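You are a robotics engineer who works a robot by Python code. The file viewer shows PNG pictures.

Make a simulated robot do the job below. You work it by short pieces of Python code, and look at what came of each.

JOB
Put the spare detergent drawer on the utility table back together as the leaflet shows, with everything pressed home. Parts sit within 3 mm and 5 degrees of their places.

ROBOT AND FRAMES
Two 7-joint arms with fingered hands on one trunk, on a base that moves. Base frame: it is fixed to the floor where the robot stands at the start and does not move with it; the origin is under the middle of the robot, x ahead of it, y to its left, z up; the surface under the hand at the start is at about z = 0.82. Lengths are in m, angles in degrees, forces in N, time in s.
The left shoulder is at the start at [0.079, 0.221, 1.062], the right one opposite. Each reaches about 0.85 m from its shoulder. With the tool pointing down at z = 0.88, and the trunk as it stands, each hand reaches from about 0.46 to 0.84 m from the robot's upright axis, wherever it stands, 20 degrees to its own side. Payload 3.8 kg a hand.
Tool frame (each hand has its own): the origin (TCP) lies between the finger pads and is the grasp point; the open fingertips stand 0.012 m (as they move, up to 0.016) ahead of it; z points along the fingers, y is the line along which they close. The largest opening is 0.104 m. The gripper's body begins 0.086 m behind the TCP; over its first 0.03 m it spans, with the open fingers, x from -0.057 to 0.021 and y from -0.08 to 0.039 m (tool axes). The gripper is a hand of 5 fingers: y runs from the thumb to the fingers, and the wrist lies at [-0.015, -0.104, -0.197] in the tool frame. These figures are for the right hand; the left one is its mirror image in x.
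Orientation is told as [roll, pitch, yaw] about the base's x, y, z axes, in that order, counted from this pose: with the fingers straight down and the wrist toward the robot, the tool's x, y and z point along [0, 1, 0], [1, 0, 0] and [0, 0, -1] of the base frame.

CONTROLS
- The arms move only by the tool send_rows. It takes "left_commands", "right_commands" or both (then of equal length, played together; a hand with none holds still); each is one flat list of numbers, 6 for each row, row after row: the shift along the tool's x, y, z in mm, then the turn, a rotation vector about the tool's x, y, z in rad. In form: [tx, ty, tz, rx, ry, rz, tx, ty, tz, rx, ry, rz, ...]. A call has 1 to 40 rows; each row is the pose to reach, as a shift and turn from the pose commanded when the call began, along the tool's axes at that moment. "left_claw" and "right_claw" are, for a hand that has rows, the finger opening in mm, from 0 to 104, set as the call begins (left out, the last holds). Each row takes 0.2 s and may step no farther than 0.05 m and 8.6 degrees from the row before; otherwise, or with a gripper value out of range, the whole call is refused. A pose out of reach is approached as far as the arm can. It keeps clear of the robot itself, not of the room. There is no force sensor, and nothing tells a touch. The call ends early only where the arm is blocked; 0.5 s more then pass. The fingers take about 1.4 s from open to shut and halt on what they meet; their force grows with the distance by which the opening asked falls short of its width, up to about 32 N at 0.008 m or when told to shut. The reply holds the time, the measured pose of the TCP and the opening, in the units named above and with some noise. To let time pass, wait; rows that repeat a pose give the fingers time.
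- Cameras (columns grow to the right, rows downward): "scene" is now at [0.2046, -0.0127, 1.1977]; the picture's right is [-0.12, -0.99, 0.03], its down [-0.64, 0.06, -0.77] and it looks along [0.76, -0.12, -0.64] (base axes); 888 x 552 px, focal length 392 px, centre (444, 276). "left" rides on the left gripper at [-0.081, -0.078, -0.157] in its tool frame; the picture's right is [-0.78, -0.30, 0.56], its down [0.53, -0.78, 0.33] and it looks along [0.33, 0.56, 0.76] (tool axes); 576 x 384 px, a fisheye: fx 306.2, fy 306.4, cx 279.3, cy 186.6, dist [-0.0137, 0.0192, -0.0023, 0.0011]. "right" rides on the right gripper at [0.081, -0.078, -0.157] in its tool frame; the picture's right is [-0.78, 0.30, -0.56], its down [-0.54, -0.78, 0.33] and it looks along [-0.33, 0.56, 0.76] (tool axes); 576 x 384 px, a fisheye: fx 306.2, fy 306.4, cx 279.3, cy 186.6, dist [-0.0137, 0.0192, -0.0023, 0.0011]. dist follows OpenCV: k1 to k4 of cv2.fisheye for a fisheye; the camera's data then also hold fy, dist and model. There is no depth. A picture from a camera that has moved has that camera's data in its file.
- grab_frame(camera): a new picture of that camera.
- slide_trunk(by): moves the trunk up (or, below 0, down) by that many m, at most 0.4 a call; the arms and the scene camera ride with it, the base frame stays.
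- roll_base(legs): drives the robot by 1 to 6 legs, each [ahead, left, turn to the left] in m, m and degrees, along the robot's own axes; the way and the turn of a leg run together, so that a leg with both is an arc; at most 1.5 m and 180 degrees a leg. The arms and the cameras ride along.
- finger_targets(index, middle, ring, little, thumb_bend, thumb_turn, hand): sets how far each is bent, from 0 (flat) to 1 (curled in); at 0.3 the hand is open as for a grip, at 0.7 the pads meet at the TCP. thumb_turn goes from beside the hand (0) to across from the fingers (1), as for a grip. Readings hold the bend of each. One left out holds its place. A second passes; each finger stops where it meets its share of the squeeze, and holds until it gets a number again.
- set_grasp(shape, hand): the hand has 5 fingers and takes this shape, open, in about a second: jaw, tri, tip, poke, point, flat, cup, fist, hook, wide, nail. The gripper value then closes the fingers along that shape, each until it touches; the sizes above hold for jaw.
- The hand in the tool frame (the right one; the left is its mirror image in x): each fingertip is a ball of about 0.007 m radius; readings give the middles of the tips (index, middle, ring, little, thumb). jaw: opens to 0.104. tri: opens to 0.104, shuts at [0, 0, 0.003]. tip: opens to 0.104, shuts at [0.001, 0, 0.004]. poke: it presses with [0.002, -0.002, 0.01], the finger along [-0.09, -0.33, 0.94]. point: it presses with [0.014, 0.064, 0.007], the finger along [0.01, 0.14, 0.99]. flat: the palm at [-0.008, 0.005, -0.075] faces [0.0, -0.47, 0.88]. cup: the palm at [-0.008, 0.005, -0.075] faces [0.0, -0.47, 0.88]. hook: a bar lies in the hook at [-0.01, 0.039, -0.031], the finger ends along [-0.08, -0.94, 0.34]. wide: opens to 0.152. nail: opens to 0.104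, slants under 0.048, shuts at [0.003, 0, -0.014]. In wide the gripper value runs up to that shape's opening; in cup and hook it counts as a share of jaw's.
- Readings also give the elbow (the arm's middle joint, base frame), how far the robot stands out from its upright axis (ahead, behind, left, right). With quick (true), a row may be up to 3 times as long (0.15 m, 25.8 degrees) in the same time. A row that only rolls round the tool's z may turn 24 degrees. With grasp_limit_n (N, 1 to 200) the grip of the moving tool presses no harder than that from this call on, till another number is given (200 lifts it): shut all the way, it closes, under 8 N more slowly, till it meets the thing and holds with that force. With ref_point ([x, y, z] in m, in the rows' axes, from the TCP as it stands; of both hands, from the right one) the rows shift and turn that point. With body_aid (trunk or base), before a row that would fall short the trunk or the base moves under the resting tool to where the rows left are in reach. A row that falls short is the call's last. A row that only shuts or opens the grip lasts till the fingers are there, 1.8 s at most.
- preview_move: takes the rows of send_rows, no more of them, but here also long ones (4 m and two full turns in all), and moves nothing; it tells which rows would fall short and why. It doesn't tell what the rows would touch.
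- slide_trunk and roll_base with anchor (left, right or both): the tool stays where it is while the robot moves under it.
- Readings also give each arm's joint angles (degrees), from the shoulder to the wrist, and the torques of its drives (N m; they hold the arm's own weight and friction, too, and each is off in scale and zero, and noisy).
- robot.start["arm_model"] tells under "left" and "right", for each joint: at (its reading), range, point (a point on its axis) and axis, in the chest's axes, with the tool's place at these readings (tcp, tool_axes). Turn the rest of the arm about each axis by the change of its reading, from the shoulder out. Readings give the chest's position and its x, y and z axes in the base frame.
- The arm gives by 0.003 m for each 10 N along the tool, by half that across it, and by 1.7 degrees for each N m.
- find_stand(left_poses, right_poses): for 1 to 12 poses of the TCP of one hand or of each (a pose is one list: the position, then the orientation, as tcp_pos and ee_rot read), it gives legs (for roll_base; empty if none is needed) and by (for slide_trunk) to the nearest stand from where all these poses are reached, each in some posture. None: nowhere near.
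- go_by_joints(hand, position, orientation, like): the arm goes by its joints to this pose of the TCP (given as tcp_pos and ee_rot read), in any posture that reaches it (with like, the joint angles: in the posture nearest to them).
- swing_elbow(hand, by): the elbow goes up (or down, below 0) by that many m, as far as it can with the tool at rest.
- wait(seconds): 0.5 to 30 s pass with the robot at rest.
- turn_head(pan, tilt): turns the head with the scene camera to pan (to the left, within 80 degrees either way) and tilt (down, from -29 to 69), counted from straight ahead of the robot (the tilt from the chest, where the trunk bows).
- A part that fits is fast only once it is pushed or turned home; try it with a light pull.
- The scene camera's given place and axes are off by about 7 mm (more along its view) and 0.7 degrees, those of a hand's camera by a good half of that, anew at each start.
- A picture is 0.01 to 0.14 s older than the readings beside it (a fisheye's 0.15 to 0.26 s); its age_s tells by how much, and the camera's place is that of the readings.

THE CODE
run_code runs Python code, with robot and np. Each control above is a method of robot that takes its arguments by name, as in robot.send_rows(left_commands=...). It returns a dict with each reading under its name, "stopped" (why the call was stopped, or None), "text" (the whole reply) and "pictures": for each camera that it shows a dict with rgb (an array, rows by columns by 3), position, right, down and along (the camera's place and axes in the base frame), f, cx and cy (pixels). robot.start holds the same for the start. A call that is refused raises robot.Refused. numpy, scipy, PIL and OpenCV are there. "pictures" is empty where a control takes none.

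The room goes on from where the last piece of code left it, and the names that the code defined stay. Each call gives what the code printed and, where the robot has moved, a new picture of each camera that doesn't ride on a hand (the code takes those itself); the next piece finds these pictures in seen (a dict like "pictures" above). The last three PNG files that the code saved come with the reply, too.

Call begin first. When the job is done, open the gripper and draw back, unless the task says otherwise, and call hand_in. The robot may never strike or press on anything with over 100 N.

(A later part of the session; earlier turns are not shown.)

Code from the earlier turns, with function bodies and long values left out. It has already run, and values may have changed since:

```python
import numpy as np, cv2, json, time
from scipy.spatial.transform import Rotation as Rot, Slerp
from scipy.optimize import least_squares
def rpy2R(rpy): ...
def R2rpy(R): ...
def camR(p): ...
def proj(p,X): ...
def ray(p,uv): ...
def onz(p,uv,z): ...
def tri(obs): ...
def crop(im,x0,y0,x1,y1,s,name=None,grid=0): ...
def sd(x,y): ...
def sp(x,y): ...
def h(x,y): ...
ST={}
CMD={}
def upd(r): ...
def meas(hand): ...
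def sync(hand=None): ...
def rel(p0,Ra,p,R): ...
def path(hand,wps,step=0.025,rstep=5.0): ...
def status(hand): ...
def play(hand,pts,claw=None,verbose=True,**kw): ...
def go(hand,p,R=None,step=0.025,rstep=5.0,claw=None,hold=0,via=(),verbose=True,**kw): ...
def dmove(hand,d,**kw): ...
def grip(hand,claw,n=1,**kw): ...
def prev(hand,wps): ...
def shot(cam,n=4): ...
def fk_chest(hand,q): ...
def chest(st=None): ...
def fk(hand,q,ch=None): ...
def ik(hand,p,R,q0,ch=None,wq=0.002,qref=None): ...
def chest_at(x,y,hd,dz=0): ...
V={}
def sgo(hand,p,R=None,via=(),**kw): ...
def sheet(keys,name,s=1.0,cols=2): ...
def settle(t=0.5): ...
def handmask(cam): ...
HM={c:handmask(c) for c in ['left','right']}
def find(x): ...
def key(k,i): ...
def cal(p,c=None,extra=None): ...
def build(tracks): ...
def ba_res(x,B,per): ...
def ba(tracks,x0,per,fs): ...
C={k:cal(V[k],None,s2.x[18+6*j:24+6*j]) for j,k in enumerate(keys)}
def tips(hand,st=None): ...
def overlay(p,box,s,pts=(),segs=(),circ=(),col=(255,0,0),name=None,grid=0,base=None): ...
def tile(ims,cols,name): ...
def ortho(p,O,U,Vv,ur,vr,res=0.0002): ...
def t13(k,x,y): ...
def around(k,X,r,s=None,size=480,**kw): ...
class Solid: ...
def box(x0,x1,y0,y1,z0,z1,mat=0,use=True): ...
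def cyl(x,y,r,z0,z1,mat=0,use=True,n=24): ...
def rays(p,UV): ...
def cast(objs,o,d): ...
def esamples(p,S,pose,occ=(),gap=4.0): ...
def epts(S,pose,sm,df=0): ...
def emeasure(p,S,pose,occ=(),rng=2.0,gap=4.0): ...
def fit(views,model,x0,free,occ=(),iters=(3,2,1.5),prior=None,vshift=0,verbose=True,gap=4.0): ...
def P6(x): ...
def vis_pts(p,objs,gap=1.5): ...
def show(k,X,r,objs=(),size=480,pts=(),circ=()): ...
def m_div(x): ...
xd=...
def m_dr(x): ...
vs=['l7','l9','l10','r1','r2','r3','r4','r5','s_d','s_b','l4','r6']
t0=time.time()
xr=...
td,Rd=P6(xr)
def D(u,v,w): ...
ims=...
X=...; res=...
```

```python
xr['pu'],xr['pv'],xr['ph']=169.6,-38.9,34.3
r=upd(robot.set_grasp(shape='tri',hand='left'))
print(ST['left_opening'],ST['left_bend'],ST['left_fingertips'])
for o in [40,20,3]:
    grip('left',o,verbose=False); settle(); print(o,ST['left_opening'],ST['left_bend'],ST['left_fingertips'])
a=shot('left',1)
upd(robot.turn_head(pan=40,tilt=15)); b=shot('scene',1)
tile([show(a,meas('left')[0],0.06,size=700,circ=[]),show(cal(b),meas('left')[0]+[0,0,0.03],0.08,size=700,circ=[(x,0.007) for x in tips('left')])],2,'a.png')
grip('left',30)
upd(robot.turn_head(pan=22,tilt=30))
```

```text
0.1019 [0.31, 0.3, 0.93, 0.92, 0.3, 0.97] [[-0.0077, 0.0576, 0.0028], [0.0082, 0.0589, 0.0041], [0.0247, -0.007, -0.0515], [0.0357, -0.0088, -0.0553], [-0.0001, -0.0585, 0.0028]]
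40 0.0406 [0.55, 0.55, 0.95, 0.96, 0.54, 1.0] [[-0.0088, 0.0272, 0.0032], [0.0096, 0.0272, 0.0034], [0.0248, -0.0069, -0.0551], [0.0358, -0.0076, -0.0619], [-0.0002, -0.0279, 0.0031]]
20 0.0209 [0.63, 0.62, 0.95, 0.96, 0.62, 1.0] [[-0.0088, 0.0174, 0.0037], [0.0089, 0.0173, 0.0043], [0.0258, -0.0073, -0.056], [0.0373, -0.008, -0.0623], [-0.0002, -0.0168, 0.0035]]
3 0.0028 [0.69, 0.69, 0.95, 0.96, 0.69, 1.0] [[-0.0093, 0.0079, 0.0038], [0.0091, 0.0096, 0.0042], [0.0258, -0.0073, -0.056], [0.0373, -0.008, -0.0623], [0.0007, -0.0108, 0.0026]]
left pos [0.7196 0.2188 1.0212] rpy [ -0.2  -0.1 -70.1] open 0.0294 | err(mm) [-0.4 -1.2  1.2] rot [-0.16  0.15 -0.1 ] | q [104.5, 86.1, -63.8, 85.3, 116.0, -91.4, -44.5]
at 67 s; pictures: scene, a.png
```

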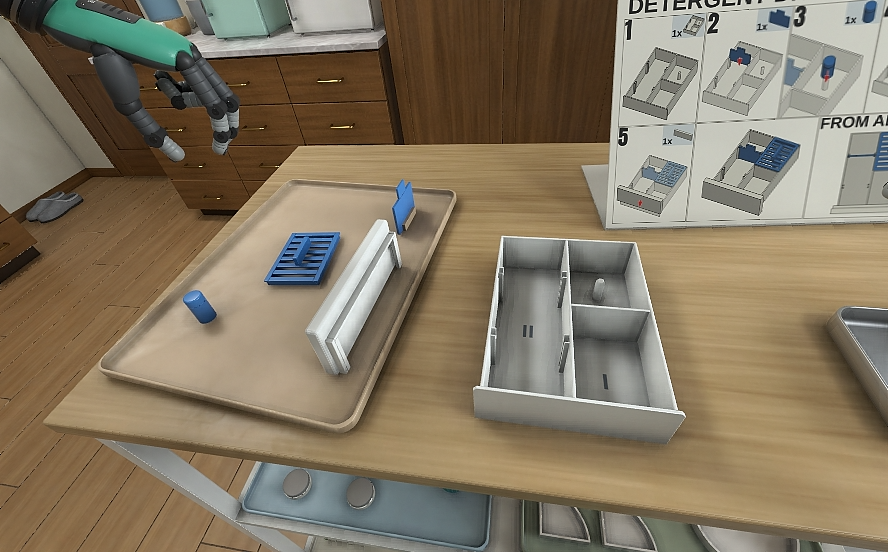

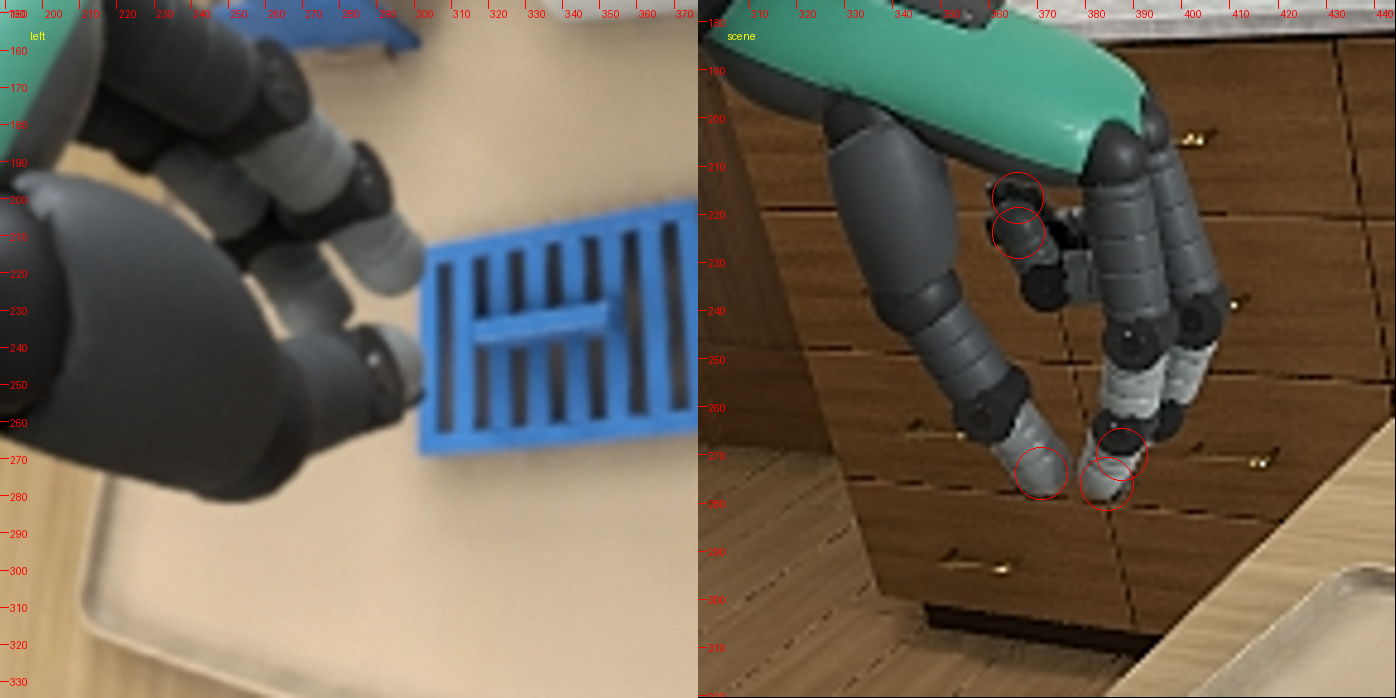

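```python
def perr(hand,p,R):
    pm,Rm=meas(hand); return np.array(p)-pm, Rot.from_matrix(R@Rm.T).as_rotvec()
def fine(hand,p,R,n=3,tol=0.0004,rtol=0.2,maxc=0.005):
    R=rpy2R(R) if np.ndim(R)==1 else R
    for i in range(n):
        settle(); e,er=perr(hand,p,R)
        if np.linalg.norm(e)<tol and np.degrees(np.linalg.norm(er))<rtol: break
        if np.linalg.norm(e)>maxc: print('large error',e); break
        go(hand,CMD[hand][0]+0.8*e,Rot.from_rotvec(0.8*er).as_matrix()@CMD[hand][1],verbose=False)
    else: settle()
    e,er=perr(hand,p,R); print('fine: left over',np.round(e*1000,1),np.round(np.degrees(er),2)); print(status(hand))
pk=np.array([xd['x'],xd['y'],889.5])/1000; Rk=rpy2R([0,0,xd['yaw']])
print(prev('left',[(pk+[0,0,0.04],Rk),(pk,Rk)]))
sgo('left',pk+[0,0,0.035],Rk,via=[(pk+[0,0.02,0.1],Rk)])
fine('left',pk+[0,0,0.035],Rk)
a=cal(shot('left',2)); b=cal(shot('scene',2))
def newmask(p):
    # dark or green pixels inside the zone of the hand
    im=p['rgb'].astype(int); sat=(im.max(2)-im.min(2))
    return sat
a['mask']=np.zeros((384,576),np.uint8)
x1=fit([a],m_div,xd,['x','y'],gap=3); x2=fit([b],m_div,xd,['x','y'],gap=3)
tile([show(a,pk,0.06,[m_div(xd)],size=700,circ=[(x,0.007) for x in tips('left')]),show(b,pk,0.08,[m_div(xd)],size=700,circ=[(x,0.007) for x in tips('left')])],2,'a.png')
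```

```text
every row is in reach
left fingertips at the last pose, as now bent (base frame): [[0.83, 0.016, 0.886], [0.847, 0.012, 0.886], [0.869, 0.037, 0.945], [0.881, 0.035, 0.952], [0.848, 0.058, 0.887]]
NOT moved: left hand would fall short: row 1 (row 1: the arm is stretched; short by 0.004 m and 0.0 degrees; another posture of the arm reaches the last pose; with body_aid the robot looks for a place from which the rows are in reach)
large error [ 0.1238 -0.1823 -0.0967]
fine: left over [ 123.8 -182.3  -96.7] [  0.11  -0.2  -33.36]
left pos [0.7196 0.2188 1.0212] rpy [ -0.2  -0.1 -70.1] open 0.0298 | err(mm) [-0.4 -1.2  1.2] rot [-0.16  0.15 -0.1 ] | q [104.5, 86.1, -63.8, 85.3, 116.0, -91.4, -44.5]
x=843.79(0.57) y=36.46(0.40)
  views n/med: [(53, 0.26)]  
x=842.47(0.45) y=36.10(0.10)
  views n/med: [(69, 0.06)]
at 68 s; pictures: scene, a.png
```

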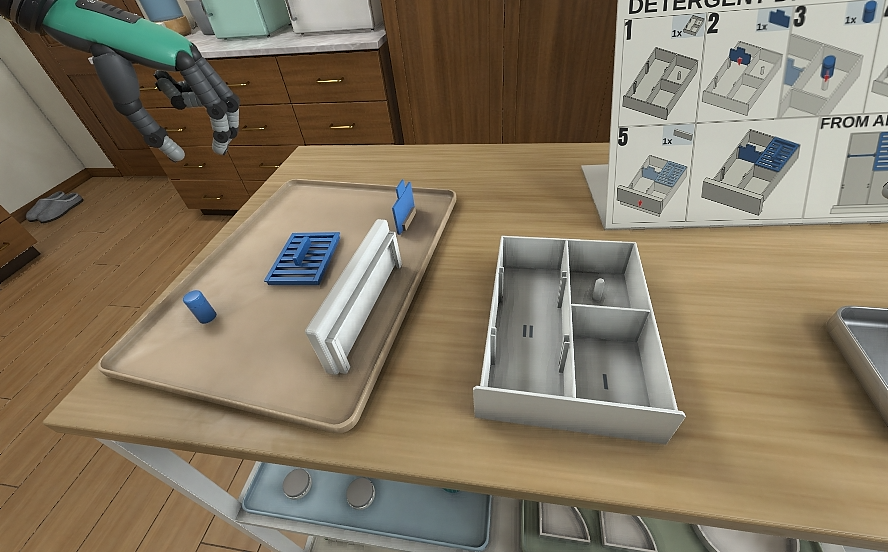

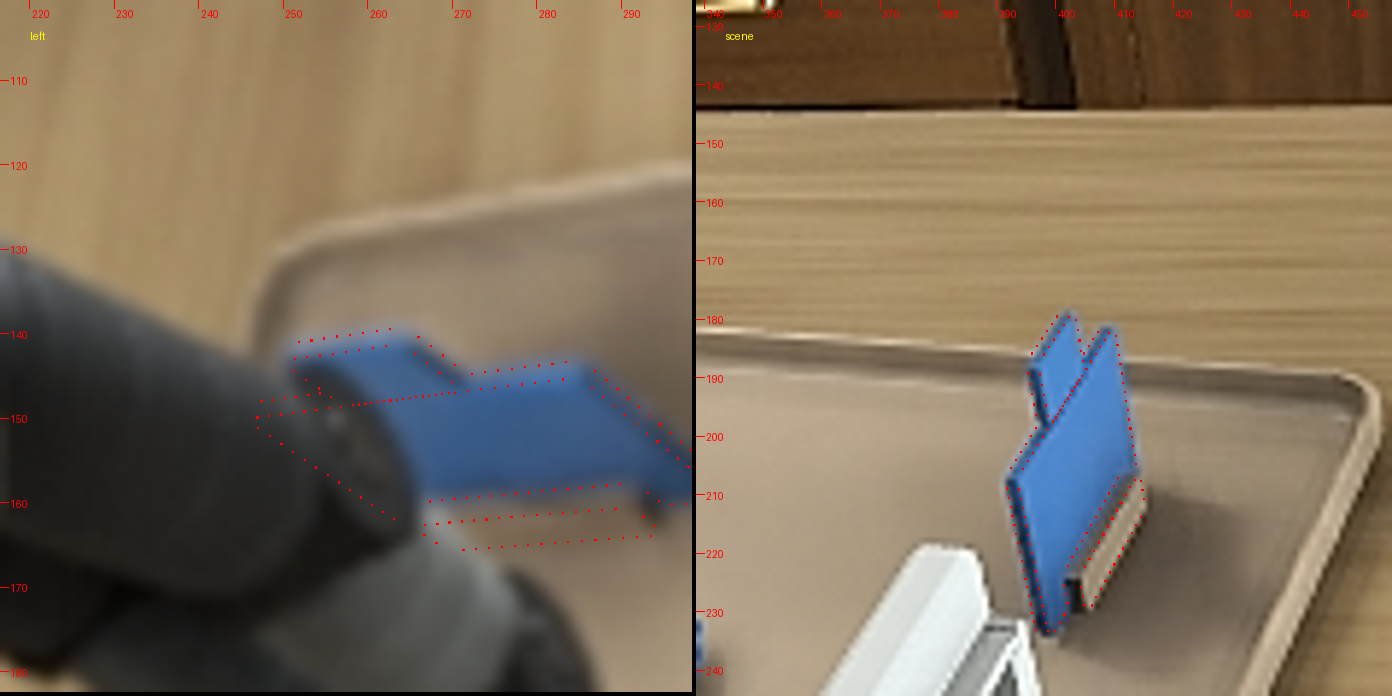

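```python
for dz in [0,0.035,0.06]:
    print(ik('left',pk+[0,0,dz],Rk,ST['left_joint angles']))
r=sgo('left',pk+[0,0,0.035],Rk,via=[([0.80,0.07,0.97],rpy2R([0,0,-100]))])
if r:
    fine('left',pk+[0,0,0.035],Rk)
    a=cal(shot('left',2)); b=cal(shot('scene',2))
    a['mask']=np.zeros((384,576),np.uint8)
    x1=fit([a],m_div,xd,['x','y'],gap=3); x2=fit([b],m_div,xd,['x','y'],gap=3)
    tile([show(a,pk,0.06,[m_div(xd)],size=700,circ=[(x,0.007) for x in tips('left')]),show(b,pk,0.08,[m_div(xd)],size=700,circ=[(x,0.007) for x in tips('left')])],2,'a.png')
```

```text
(array([101.9362,  35.441 , -73.4592,  29.8944, 112.9716, -94.9669, -86.5923]), np.float64(0.0011120355061859561), np.float64(0.0005143944011392133), np.float64(20.033120448055612))
(array([106.3989,  33.9361, -75.5683,  26.8942, 114.1571, -97.9101, -85.9268]), np.float64(0.0018168965149399463), np.float64(0.0007644570974732757), np.float64(17.08993103991655))
(array([ 109.6378,   31.4915,  -76.3238,   22.292 ,  114.023 , -100.6298,  -86.4361]), np.float64(0.003960265120124922), np.float64(0.0014554648554821789), np.float64(14.370216142550532))
left pos [0.8439 0.0365 0.9262] rpy [  -0.1    0.1 -103.4] open 0.0297 | err(mm) [ 0.5 -0.   1.7] rot [0.12 0.07 0.06] | q [106.1, 33.3, -72.2, 26.3, 111.0, -98.8, -85.6]
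fine: left over [ 0.7 -0.5  0.5] [0.12 0.07 0.14]
left pos [0.8427 0.037  0.924 ] rpy [   0.1   -0.1 -103.6] open 0.0297 | err(mm) [-0.3 -0.3  1.8] rot [-0.02 -0.01 -0.06] | q [105.2, 34.6, -71.8, 28.7, 111.3, -98.2, -85.0]
x=844.10(0.19) y=37.82(0.11)
  views n/med: [(111, 0.42)]  
x=842.59(0.45) y=36.13(0.11)
  views n/med: [(70, 0.1)]
at 74 s; pictures: scene, a.png
```

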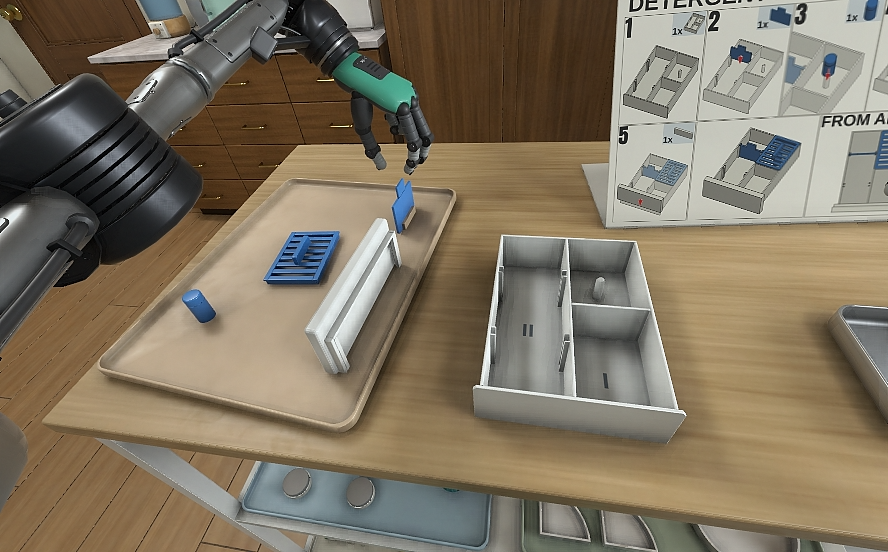

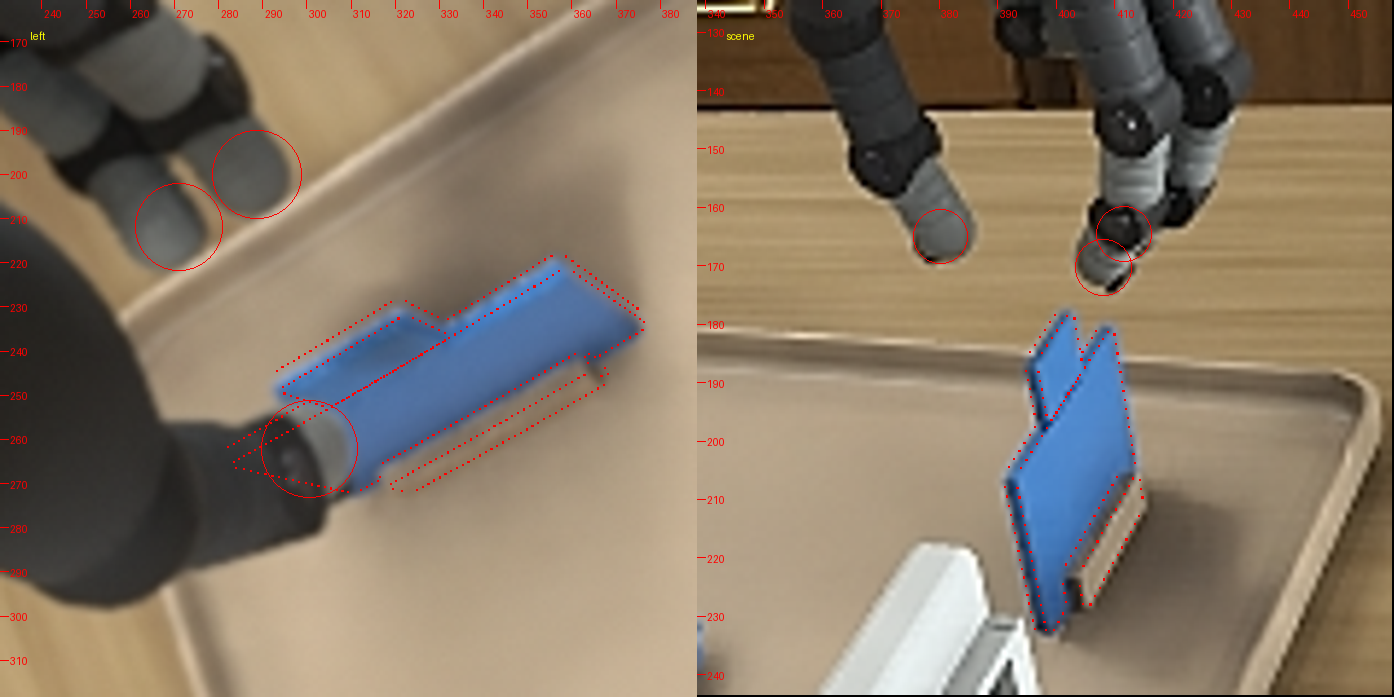

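```python
pk=np.array([843.9,37.3,889.5])/1000
e=pk-meas('left')[0]
dmove('left',e,step=0.008); fine('left',pk,Rk,n=2)
grip('left',10); settle()
print(ST['left_fingertips'])
grip('left',0,n=2); settle()
print(ST['left_opening'],ST['left_fingertips'],ST['left_bend'])
def heldmask(p,hand='left'):
    im=p['rgb'].astype(float); mx=im.max(2); mn=im.min(2)
    return None
a=cal(shot('left',2)); b=cal(shot('scene',2))
tile([show(a,pk,0.06,[m_div(xd)],size=700,circ=[(x,0.007) for x in tips('left')]),show(b,pk,0.08,[m_div(xd)],size=700,circ=[(x,0.007) for x in tips('left')])],2,'a.png')
```

```text
left pos [0.8439 0.0373 0.8885] rpy [   0.    -0.1 -103.6] open 0.0297 | err(mm) [-0.3 -0.3  0.8] rot [-0.    0.08 -0.06] | q [101.1, 36.0, -70.7, 31.4, 111.0, -95.3, -85.8]
fine: left over [ 0.2 -0.6  0.5] [0.12 0.07 0.14]
left pos [0.8437 0.0379 0.889 ] rpy [   0.1   -0.1 -103.6] open 0.0297 | err(mm) [-0.4 -0.2  1.4] rot [-0.22 -0.13 -0.28] | q [101.0, 36.0, -70.6, 31.3, 110.9, -95.3, -85.9]
left pos [0.8437 0.0379 0.889 ] rpy [   0.1   -0.1 -103.6] open 0.0103 | err(mm) [-0.4 -0.2  1.4] rot [-0.22 -0.13 -0.28] | q [101.0, 36.0, -70.6, 31.3, 110.9, -95.3, -85.9]
[[-0.0086, 0.0123, 0.0038], [0.0086, 0.0125, 0.0038], [0.0237, -0.0067, -0.0557], [0.0363, -0.0082, -0.0617], [-0.0001, -0.0133, 0.0032]]
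left pos [0.8438 0.0376 0.8891] rpy [   0.1   -0.1 -103.6] open 0.0000 | err(mm) [-0.3 -0.5  1.5] rot [-0.22 -0.13 -0.28] | q [101.0, 35.9, -70.6, 31.1, 110.9, -95.3, -86.0]
0.0 [[-0.0095, 0.0075, 0.0035], [0.0093, 0.0073, 0.0046], [0.0248, -0.0063, -0.0625], [0.0365, -0.0066, -0.0687], [-0.0004, -0.0054, 0.0031]] [0.7, 0.7, 1.0, 1.0, 0.71, 1.0]
at 81 s; pictures: scene, a.png
```

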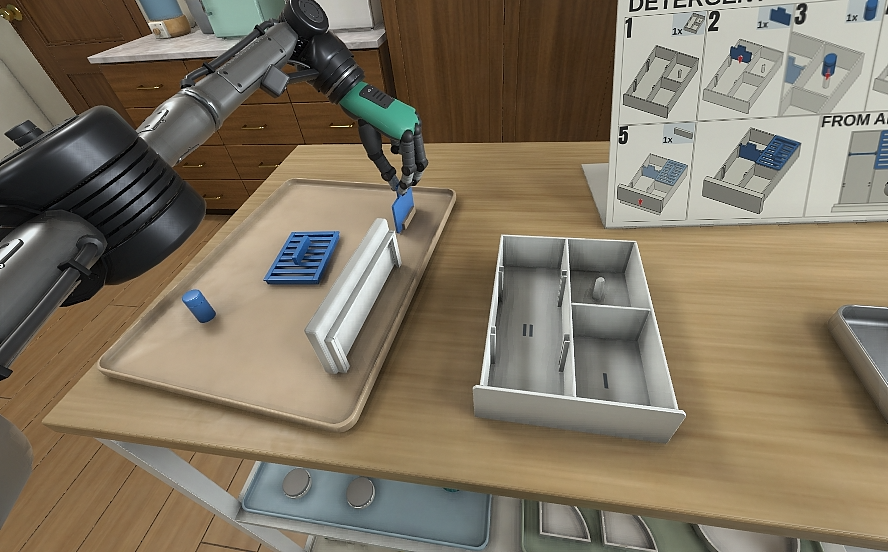

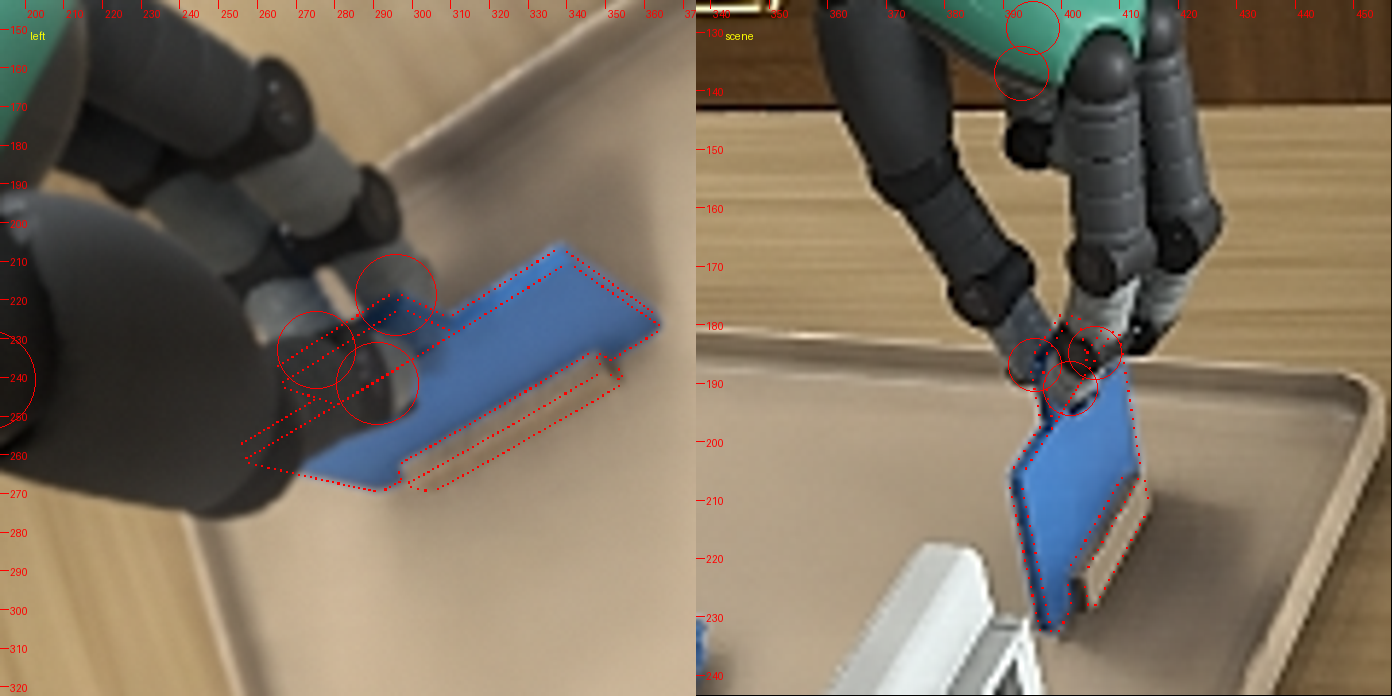

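```python
dmove('left',[0,0,0.02],step=0.004); dmove('left',[0,0,0.025],step=0.008); settle()
print(ST['left_opening'],ST['left_fingertips'])
a=cal(shot('left',2)); b=cal(shot('scene',2))
def fingermask(p,X=None):
    # hand: dark/grey, unsaturated pixels
    im=cv2.GaussianBlur(p['rgb'],(0,0),0.7).astype(float); mx=im.max(2); mn=im.min(2)
    m=((mx-mn)<0.16*mx+4)&(mx<150)
    return cv2.dilate(m.astype(np.uint8),np.ones((5,5),np.uint8))
a['mask']=fingermask(a); b['mask']=fingermask(b)
xh=dict(xd,rails=0); xh['z']+=45; xh['y']+=0.3
xh=fit([a,b],m_div,xh,['x','y','z','roll','pitch','yaw'],gap=2.5,iters=(4,3,2,1.5),vshift=0.7)
pk2=meas('left')[0]
tile([show(a,pk2-[0,0,.02],0.06,[m_div(xh)],size=700),show(b,pk2-[0,0,.02],0.08,[m_div(xh)],size=700)],2,'a.png')
```

```text
left pos [0.8447 0.0355 0.9089] rpy [  -0.1   -0.1 -103.2] open 0.0000 | err(mm) [ 0.6 -2.6  1.3] rot [-0.17  0.06  0.12] | q [103.6, 34.5, -73.0, 28.6, 112.3, -96.4, -85.6]
left pos [0.8441 0.0363 0.933 ] rpy [   0.    -0.1 -103.2] open 0.0000 | err(mm) [-0.  -1.8  0.4] rot [-0.19 -0.04  0.12] | q [106.1, 33.4, -72.4, 26.6, 111.4, -98.8, -85.1]
0.0 [[-0.0075, 0.0075, 0.0045], [0.0093, 0.0073, 0.0046], [0.0246, -0.0053, -0.0651], [0.0376, -0.005, -0.071], [0.0002, -0.0049, 0.0031]]
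x=844.95(0.69) y=37.75(0.63) z=871.07(1.09) roll=0.24(0.36) pitch=2.19(0.37) yaw=-99.85(0.40)
  views n/med: [(47, 0.09), (6, 0.08)] shifts [[0.0, -0.0], [-0.1, -0.2]]
at 85 s; pictures: scene, a.png
```

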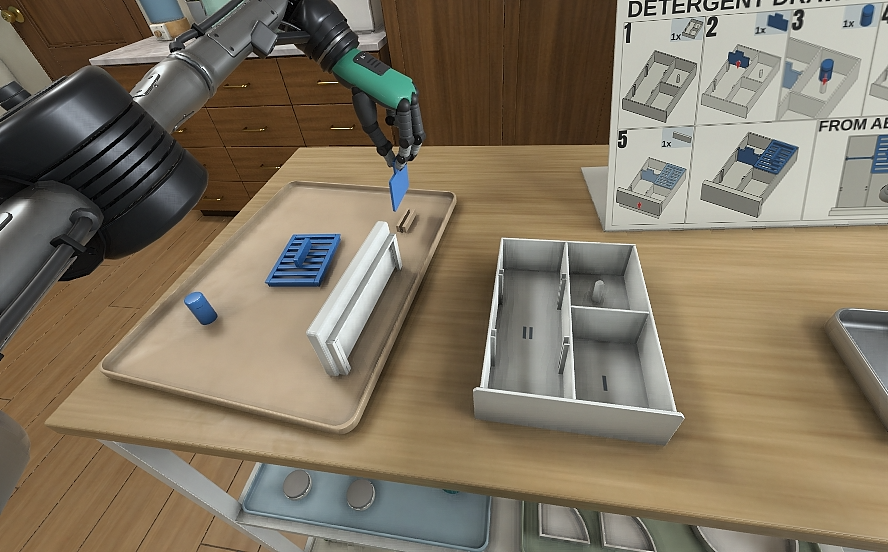

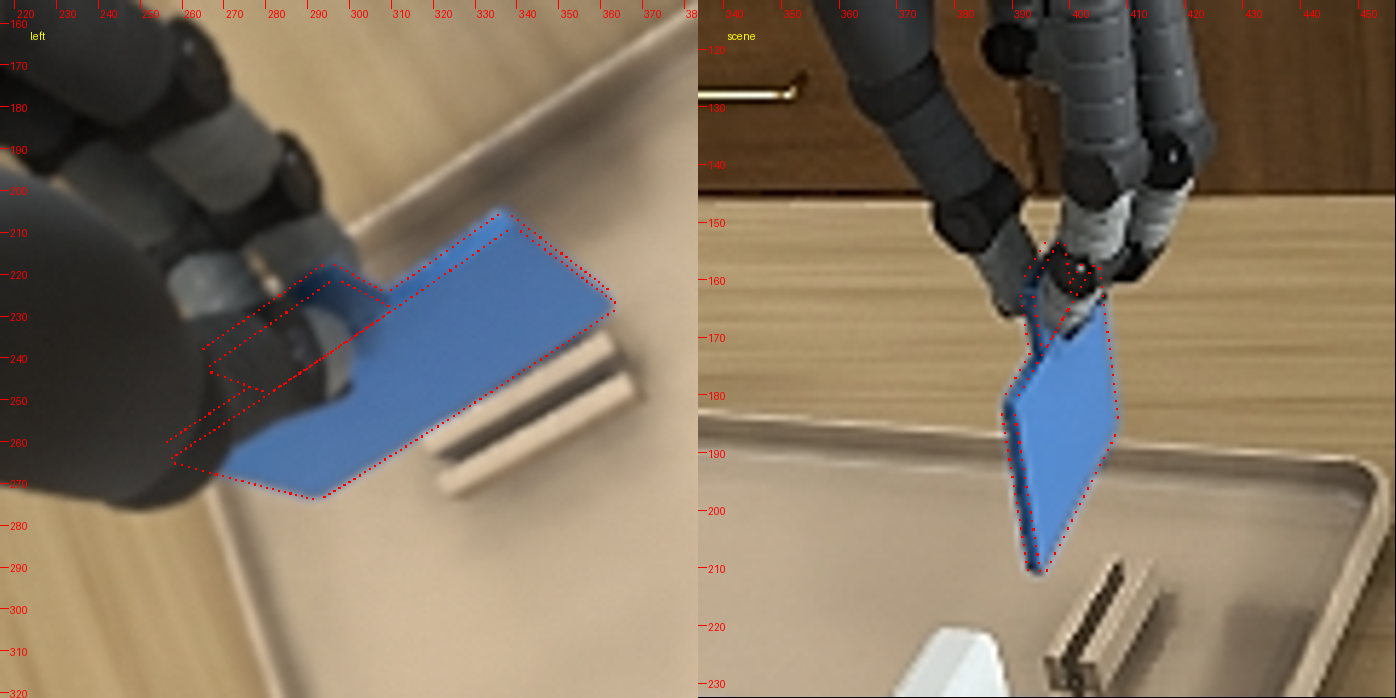

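```python
def T_mul(A,B): return A[0]+A[1]@B[0],A[1]@B[1]
def T_inv(A): return -A[1].T@A[0],A[1].T
def setP(x,T):
    y=dict(x); y['x'],y['y'],y['z']=T[0]*1000; y['roll'],y['pitch'],y['yaw']=Rot.from_matrix(T[1]).as_euler('xyz',degrees=True); return y
def inD(x):
    T=T_mul(T_inv(P6(xr)),P6(x)); return np.r_[T[0]*1000,Rot.from_matrix(T[1]).as_euler('xyz',degrees=True)]
def fromD(u,v,w,roll=0,pitch=0,yaw=0):
    return T_mul(P6(xr),(np.array([u,v,w])/1000,Rot.from_euler('xyz',[roll,pitch,yaw],degrees=True).as_matrix()))
G=T_mul(T_inv(meas('left')),P6(xh))   # part in tool frame
def toolfor(Tp): return T_mul(Tp,T_inv(G))
vdiv=(1.27+(159.4/2-2.54))/2
Tt=toolfor(fromD(155.2,vdiv,xr['H']+12)); print(Tt[0],R2rpy(Tt[1]),vdiv)
r=sgo('left',Tt[0]+[0,0,0.015],Tt[1],via=[([0.835,0.02,0.955],CMD['left'][1]),([0.80,-0.04,0.97],rpy2R([0,0,-90]))],step=0.02,rstep=4)
upd(robot.turn_head(pan=14,tilt=30))
if r:
    go('left',Tt[0],Tt[1],step=0.008); fine('left',Tt[0],Tt[1],n=2)
    a=cal(shot('left',2)); b=cal(shot('scene',2))
    xh=setP(xh,T_mul(meas('left'),G))
    tile([show(a,D(155,30,60),0.09,[m_div(xh),m_dr(xr)],size=740),show(b,D(155,30,60),0.09,[m_div(xh),m_dr(xr)],size=740)],2,'a.png')
```

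```text
[ 0.6583 -0.1354  0.9513] [ -0.2088  -2.3035 -12.3144] 39.214999999999996
left pos [ 0.6581 -0.1368  0.969 ] rpy [ -0.2  -2.4 -12.2] open 0.0000 | err(mm) [-0.2 -1.4  2.7] rot [-0.01 -0.1   0.11] | q [116.1, 44.6, -85.8, 116.9, 64.7, -89.8, 78.6]
left pos [ 0.6575 -0.1364  0.9541] rpy [ -0.1  -2.3 -12.3] open 0.0000 | err(mm) [-0.8 -1.   2.8] rot [ 0.11 -0.02  0.02] | q [114.5, 45.0, -86.7, 117.8, 62.9, -88.8, 79.4]
fine: left over [-0.7  1.9  1.2] [-0.11  0.02  0.08]
left pos [ 0.659  -0.1373  0.9501] rpy [ -0.1  -2.3 -12.4] open 0.0000 | err(mm) [ 0.3 -2.2  0.4] rot [ 0.28 -0.05 -0.21] | q [114.3, 45.0, -86.8, 117.8, 62.7, -88.6, 79.4]
at 95 s; pictures: scene, a.png
```

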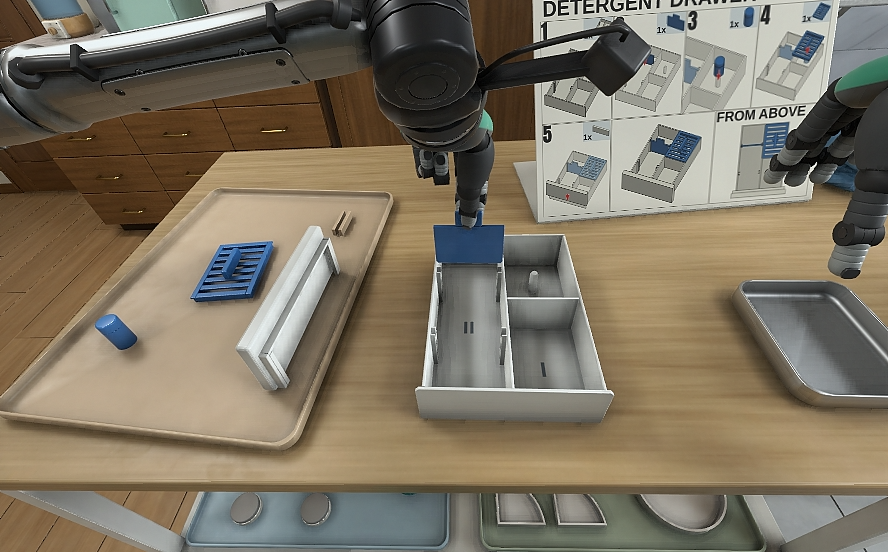

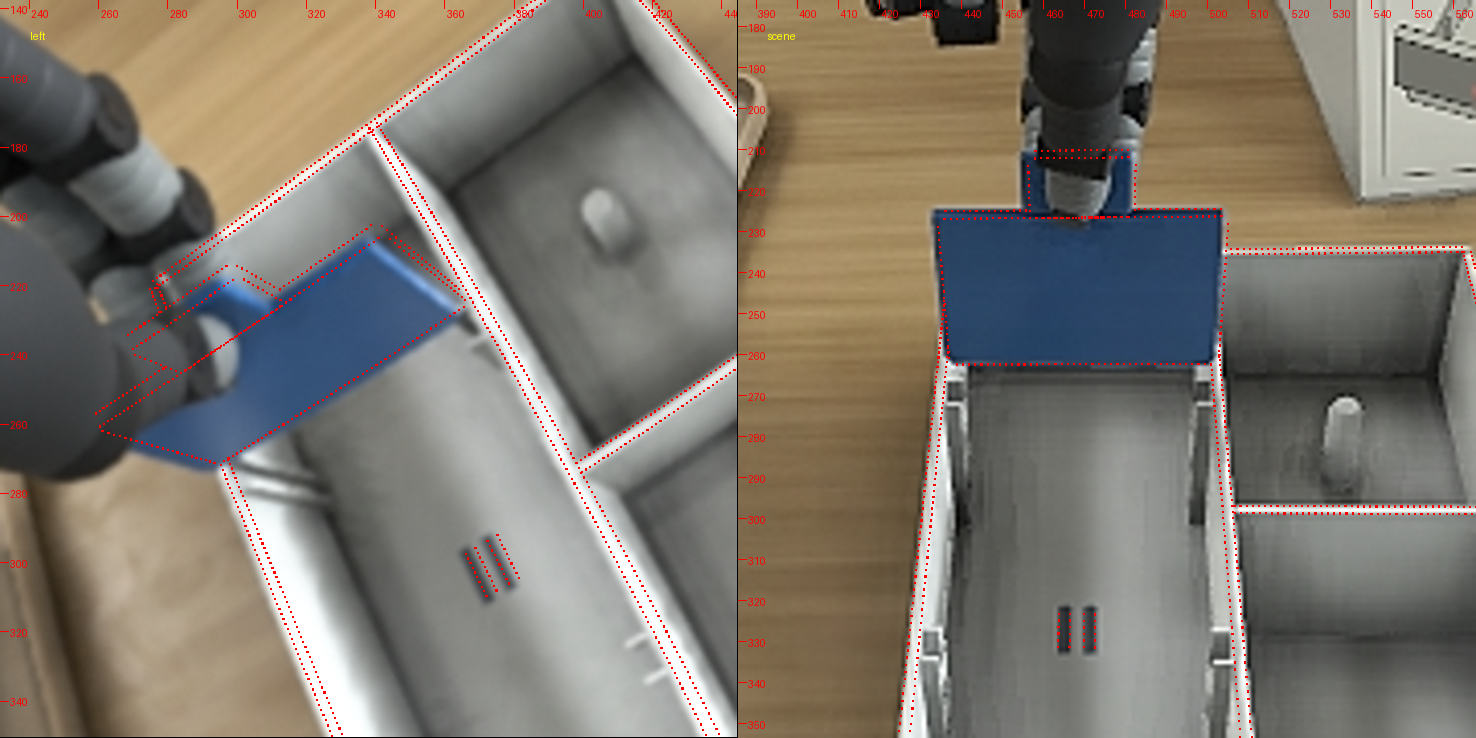

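```python
def camT(p): return np.array(p['position']),camR(p)
for k in ['l0','l1','l2','l5','l7','l9']:
    st=V[k]['st']; T=T_mul(T_inv((np.array(st['left_tcp_pos']),rpy2R(st['left_ee_rot']))),camT(V[k])); print(k,T[0]*1000,T[1][:,2])
T=T_mul(T_inv(meas('left')),camT(a['raw'])); print(T[0]*1000,T[1][:,2])
def setcam(p,T):
    q=dict(p); q['position']=T[0]; q['right'],q['down'],q['along']=T[1].T; return q
def reg(p,occ=(),verbose=True,model=None,xm=None,sig=(1.5,0.2),iters=(3,1.5)):
    """correct the camera's pose so that the drawer model fits"""
    model=model or m_dr; xm=xm or xr
    S,Tw=model(xm); Tc=camT(p); z=np.zeros(6)
    mk=lambda z:setcam(p,T_mul(Tc,(z[:3]/1000,Rot.from_rotvec(np.radians(z[3:])).as_matrix())))
    for rng in iters:
        sm,uv,nm,w=emeasure(mk(z),S,Tw,occ,rng,6); X=epts(S,Tw,sm)
        def res(z):
            e=((proj(mk(z),X)-uv)*nm).sum(1)*w
            return np.r_[np.sign(e)*np.sqrt(4*np.log1p(e*e/4))*0.5,z[:3]/sig[0],z[3:]/sig[1]]
        z=least_squares(lambda u:res(u-1+z),np.ones(6),diff_step=1e-3).x-1+z
    q=mk(z); e=((proj(q,X)-uv)*nm).sum(1)
    if verbose: print('reg',p['cam'],np.round(z,2),len(e),round(np.median(abs(e)),2))
    return q
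def look(cams_,model,xh,free=('x','y','z','roll','pitch','yaw'),others=(),n=2,iters=(4,2.5,1.5),prior=None,raw=None):
    ps=[]
    for i,c in enumerate(cams_):
        p=cal(shot(c,n)) if raw is None else dict(raw[i]); p['mask']=HM2[c] if c in HM2 else None
        ps.append(reg(p,[model(xh)]+list(others)))
    for p in ps:
        if p['cam']=='scene' and maskscene: p['mask']=maskscene(p)
    x=fit(ps,model,xh,list(free),occ=[m_dr(xr)]+list(others),gap=2.5,iters=iters,vshift=0.15,prior=prior)
    print('in drawer frame',np.round(inD(x),2))
    return x,ps
def tipmask(p,hand='left'):
    m=np.zeros(p['rgb'].shape[:2],np.uint8); R=meas(hand)[1]
    for X,dirn in zip(tips(hand)[[0,1,4]],([0,.4,-.9],[0,.4,-.9],[0,-.5,-.85])):
        for t in np.arange(0,0.05,0.003):
            Y=X+R@np.array(dirn)*t; u,v=proj(p,Y); cv2.circle(m,(int(round(u)),int(round(v))),int((0.0085+t*0.12)/np.linalg.norm(Y-p['position'])*p['f']+1.5),1,-1)
    return m
maskscene=tipmask
m=np.zeros((384,576),np.uint8)
cv2.fillPoly(m,[np.array([(0,200),(85,205),(130,140),(195,110),(235,125),(275,160),(296,185),(304,210),(294,222),(304,235),(303,252),(275,262),(265,278),(230,282),(175,270),(150,330),(150,384),(0,384)])],1)
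HM2={'left':m,'right':HM['right']}
xh,ps=look(['left','scene'],m_div,xh,raw=[a,b])
tile([show(p,D(155,35,60),0.06,[m_div(xh),m_dr(xr)],size=740) for p in ps],2,'a.png')
```

```text
l0 [ -82.1895  -77.9571 -158.7   ] [0.3317 0.5562 0.7619]
l1 [ -82.0846  -78.3254 -159.6   ] [0.3336 0.5552 0.7619]
l2 [ -80.3958  -77.3009 -158.7203] [0.335  0.5551 0.7613]
l5 [ -81.2181  -76.8159 -158.6518] [0.3336 0.5561 0.7612]
l7 [ -81.1584  -78.0632 -159.6843] [0.3349 0.5549 0.7615]
l9 [ -81.3011  -79.9253 -158.9765] [0.3365 0.5548 0.7609]
[ -78.4217  -78.9408 -160.1605] [0.3341 0.5551 0.7618]
reg left [ 0.58  0.03  0.47  0.2   0.13 -0.  ] 311 0.07
reg scene [-0.88 -0.03  0.62 -0.04  0.08 -0.07] 286 0.08
x=657.61(0.22) y=-135.28(0.15) z=890.51(0.32) roll=-0.86(0.18) pitch=2.65(0.29) yaw=-10.74(0.16)
  views n/med: [(77, 0.08), (80, 0.14)] shifts [[-0.0, -0.0], [0.0, 0.1]]
in drawer frame [153.64  38.89  66.79  -0.86   2.65  -1.77]
at 95 s; pictures: a.png
```

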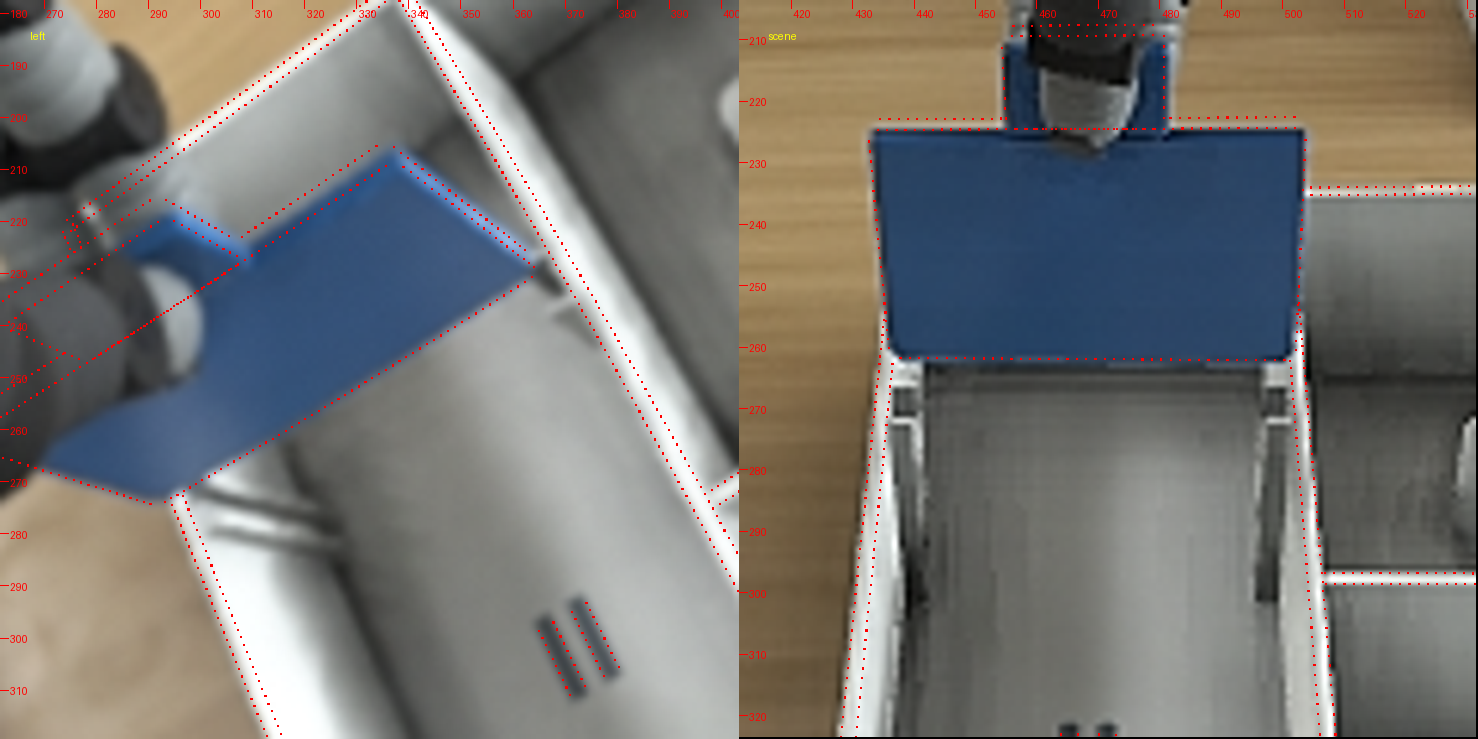

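```python
s=open('h4.py').read()
s=s.replace("s.use=use; s.cyl=None; return s","s.use=use; s.cyl=None; s.mat=mat; return s").replace("s.use=use; s.cyl=n; return s","s.use=use; s.cyl=n; s.mat=mat; return s")
s=s.replace("I[h]=(np.array(s.ids,np.int64)[j[h]]//4+oi+1)","I[h]=(np.array(s.ids,np.int64)[j[h]]//64+oi+1)*8+s.mat")
old=s[s.index("        A=np.concatenate([np.ones((len(ds),len(xs),1))"):s.index("        j=cost.argmin()")]
new='''        A=np.concatenate([np.ones((len(ds),len(xs),1)),np.broadcast_to((xs/hw)[None,:,None],(len(ds),len(xs),1)),A],2)
        reg=np.diag(np.r_[0,1.0,np.full(len(tr),0.02)])
        mats=np.r_[I[i,0],I[i,ch+1]]%8; Lv=np.tril(np.ones((len(mats),len(mats)))); Lv=np.c_[Lv[:,:1],np.zeros(len(mats)),Lv[:,1:]][mats==1]
        G=np.einsum('dxi,dxj->dij',A,A)+reg; pr=prof[i]@BB; b=np.einsum('dxi,xc->dic',A,pr)
        co=np.concatenate([np.linalg.solve(G,b[...,:1]),np.linalg.solve(G+1.0*Lv.T@Lv,b[...,1:])],2); cost=(pr**2).sum()-(co*b).sum((1,2))
'''
s=s.replace(old,new)
s=s.replace("    ds=np.arange(-rng,rng+.01,0.25)","""    bl=np.array(BLUE[p['cam']],float); bl/=np.linalg.norm(bl); BB=np.linalg.svd(bl[:,None])[0]
    ds=np.arange(-rng,rng+.01,0.25)""")
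s+="\nBLUE={'left':(70,115,185),'right':(78,130,208),'scene':(55,100,160)}\n"
open('h4.py','w').write(s); exec(s)
print(ps[0]['rgb'][235,325],ps[1]['rgb'][245,470],C['l5']['rgb'][170,320],C['l9']['rgb'][330,195],C['r6']['rgb'][78,175],C['s_c']['rgb'][210,465],C['s_c']['rgb'][300,275])
xh2=dict(xh,pitch=0); 
xh,ps=look(['left','scene'],m_div,xh2,raw=[a,b],iters=(4,2.5,1.5,1.5))
tile([show(p,D(155,35,60),0.06,[m_div(xh),m_dr(xr)],size=740) for p in ps],2,'a.png')
xd2=fit([C[k] for k in ['l5','l6','r6','l9','s_c','l2','l4','s_d','r3','l1']],m_div,xd,['x','y','z','yaw','pitch','t','w','h','tw','th'],vshift=0.7,gap=3)
cm={'l1':([0.60,0.25,1.0],[0,0,-20]),'l2':([0.68,0.24,0.97],[0,0,-60]),'l3':([0.75,0.18,0.97],[0,0,-90]),'l4':([0.79,0.08,0.98],[0,0,-90]),'l5':([0.84,0.13,0.95],[0,0,-80]),'l6':([0.79,0.04,0.96],[0,0,-40]),'l7':([0.66,-0.04,0.97],[0,0,-10]),'l9':([0.68,-0.10,0.95],[0,0,-50]),'l10':([0.66,-0.15,0.95],[0,0,-90])}
cl=np.array([-0.081,-0.078,-0.158])
for k,(p,R) in cm.items():
    R=rpy2R(R); st=V[k]['st']; pf=fk('left',st['left_joint angles'],chest(st))[0]
    print(k,'cam-cmd',np.round((V[k]['position']-R@cl-p)*1000,1),'BAcorr',np.round((C[k]['position']-cal(V[k])['position'])*1000,1),'tcp-cmd',np.round((st['left_tcp_pos']-np.array(p))*1000,1),'fk-cmd',np.round((pf-p)*1000,1))
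```

```text
[ 52  80 118] [ 39  67 100] [ 67 101 148] [ 70 129 203] [ 80 137 209] [ 79 133 198] [ 43  75 116]
reg left [ 0.54  0.02  0.48  0.2   0.13 -0.  ] 307 0.07
reg scene [-0.82 -0.05  0.58 -0.05  0.07 -0.07] 286 0.07
x=658.63(0.23) y=-135.14(0.16) z=888.57(0.32) roll=-0.30(0.18) pitch=0.82(0.15) yaw=-10.38(0.16)
  views n/med: [(98, 0.11), (85, 0.13)] shifts [[-0.0, 0.0], [0.1, -0.0]]
in drawer frame [154.62  39.18  64.86  -0.3    0.82  -1.41]
x=843.25(0.50) y=36.44(0.32) z=826.65(0.63) yaw=-103.46(0.09) pitch=0.05(0.10) t=3.56(0.08) w=73.60(0.30) h=49.96(0.24) tw=26.18(0.36) th=17.09(0.24)
  views n/med: [(108, 0.17), (104, 0.14), (98, 0.07), (96, 0.07), (69, 0.11), (65, 0.16), (76, 0.17), (72, 0.09), (40, 0.08), (59, 0.21)] shifts [[0.0, 0.2], [0.1, 0.1], [-0.2, 0.2], [-0.0, -0.0], [0.0, -0.0], [-0.2, 0.5], [-0.4, -0.2], [0.1, 0.1], [0.1, 0.1], [-0.0, -0.3]]
l1 cam-cmd [ 0.7 -1.8  0.8] BAcorr [ 0.1 -0.2 -0.3] tcp-cmd [ 1.2 -0.5 -0.8] fk-cmd [-0.1  0.2 -0. ]
l2 cam-cmd [ 0.3  0.6 -0.2] BAcorr [-0.1  0.1  0.2] tcp-cmd [-1.1  0.2 -1.2] fk-cmd [-0.9  1.1 -0.3]
l3 cam-cmd [-0.2 -0.9  0.3] BAcorr [0.2 0.4 0.3] tcp-cmd [-0.1 -1.5 -0.8] fk-cmd [-1.1 -0.5 -0.4]
l4 cam-cmd [-0.4 -0.4  1.3] BAcorr [-0.  -1.8  0.1] tcp-cmd [-1.4 -1.2  0.2] fk-cmd [-1.6 -1.6  2.2]
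l5 cam-cmd [-0.9 -0.7  1.1] BAcorr [-0.6  1.3 -0.1] tcp-cmd [-1.7 -0.4  0.3] fk-cmd [-2.2 -1.1  2.3]
l6 cam-cmd [-1.8 -0.9  0.9] BAcorr [-0.3 -0.1  0.5] tcp-cmd [-1.8  0.1  0. ] fk-cmd [-2.3  0.   0.7]
l7 cam-cmd [ 0.9 -0.8  2.6] BAcorr [-0.6 -0.   0.3] tcp-cmd [ 1.3 -0.4  1.2] fk-cmd [ 0.6 -1.7  2.3]
l9 cam-cmd [ 1.2 -1.5  2.2] BAcorr [-0.2 -0.1 -0.1] tcp-cmd [ 2.  -3.5  0.8] fk-cmd [ 0.3 -0.4  1.5]
l10 cam-cmd [-0.7 -1.3  3.1] BAcorr [ 0.  -0.6 -0.8] tcp-cmd [-1.3 -0.9  0.1] fk-cmd [-1.5 -1.3  0.7]
at 95 s; pictures: a.png
```

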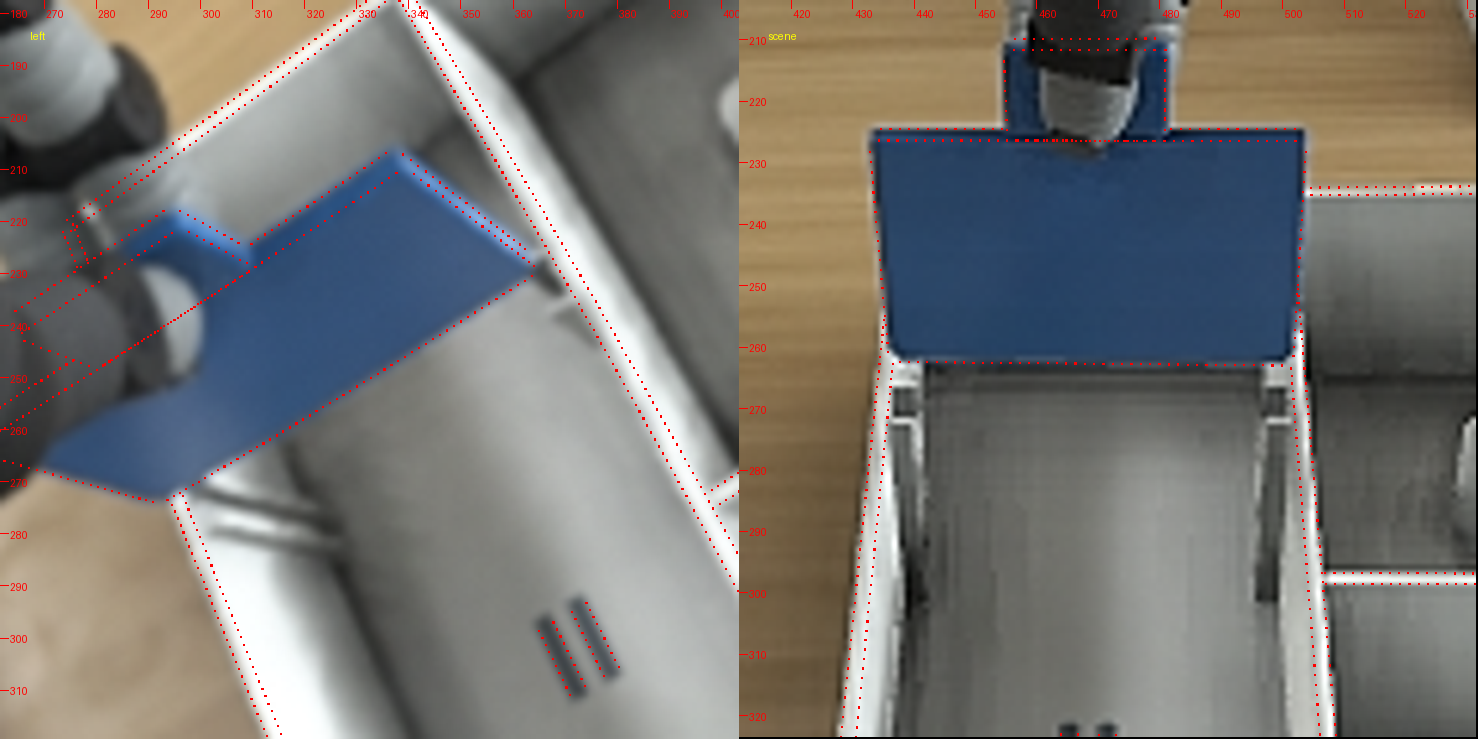

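```python
for k in ['w','h','tw','th']: xh[k]=xd2[k]
xh['t']=3.3
def servo(hand,x,Tt,step=0.005,rstep=2,**kw):
    dT=T_mul(Tt,T_inv(P6(x))); p,R=T_mul(dT,CMD[hand])
    r=go(hand,p,R,step=step,rstep=rstep,**kw); settle(); return setP(x,Tt)
xh=servo('left',xh,fromD(155.2,vdiv,xr['H']+3))
xh,ps=look(['left','scene'],m_div,xh,iters=(3,2,1.5))
tile([show(p,D(155,35,60),0.06,[m_div(xh),m_dr(xr)],size=740) for p in ps],2,'a.png')
print(ST['left_joint torques'])
```

```text
left pos [ 0.6584 -0.1372  0.9432] rpy [ -0.2  -3.1 -10.6] open 0.0000 | err(mm) [ 0.1 -1.9  1.9] rot [-0.14  0.04  0.17] | q [113.6, 44.6, -87.6, 118.5, 60.6, -89.3, 82.1]
reg left [-0.34  0.37  0.76  0.1   0.1  -0.06] 308 0.08
reg scene [-0.78 -0.05  0.55 -0.04  0.06 -0.07] 289 0.07
x=658.44(0.23) y=-135.59(0.17) z=881.07(0.33) roll=-0.14(0.18) pitch=0.17(0.15) yaw=-8.43(0.17)
  views n/med: [(97, 0.09), (87, 0.11)] shifts [[0.1, -0.0], [-0.1, -0.0]]
in drawer frame [154.5   38.71  57.36  -0.14   0.17   0.54]
[13.19, -0.08, 7.86, -1.33, -0.78, 0.15, 0.02]
at 96 s; pictures: scene, a.png
```

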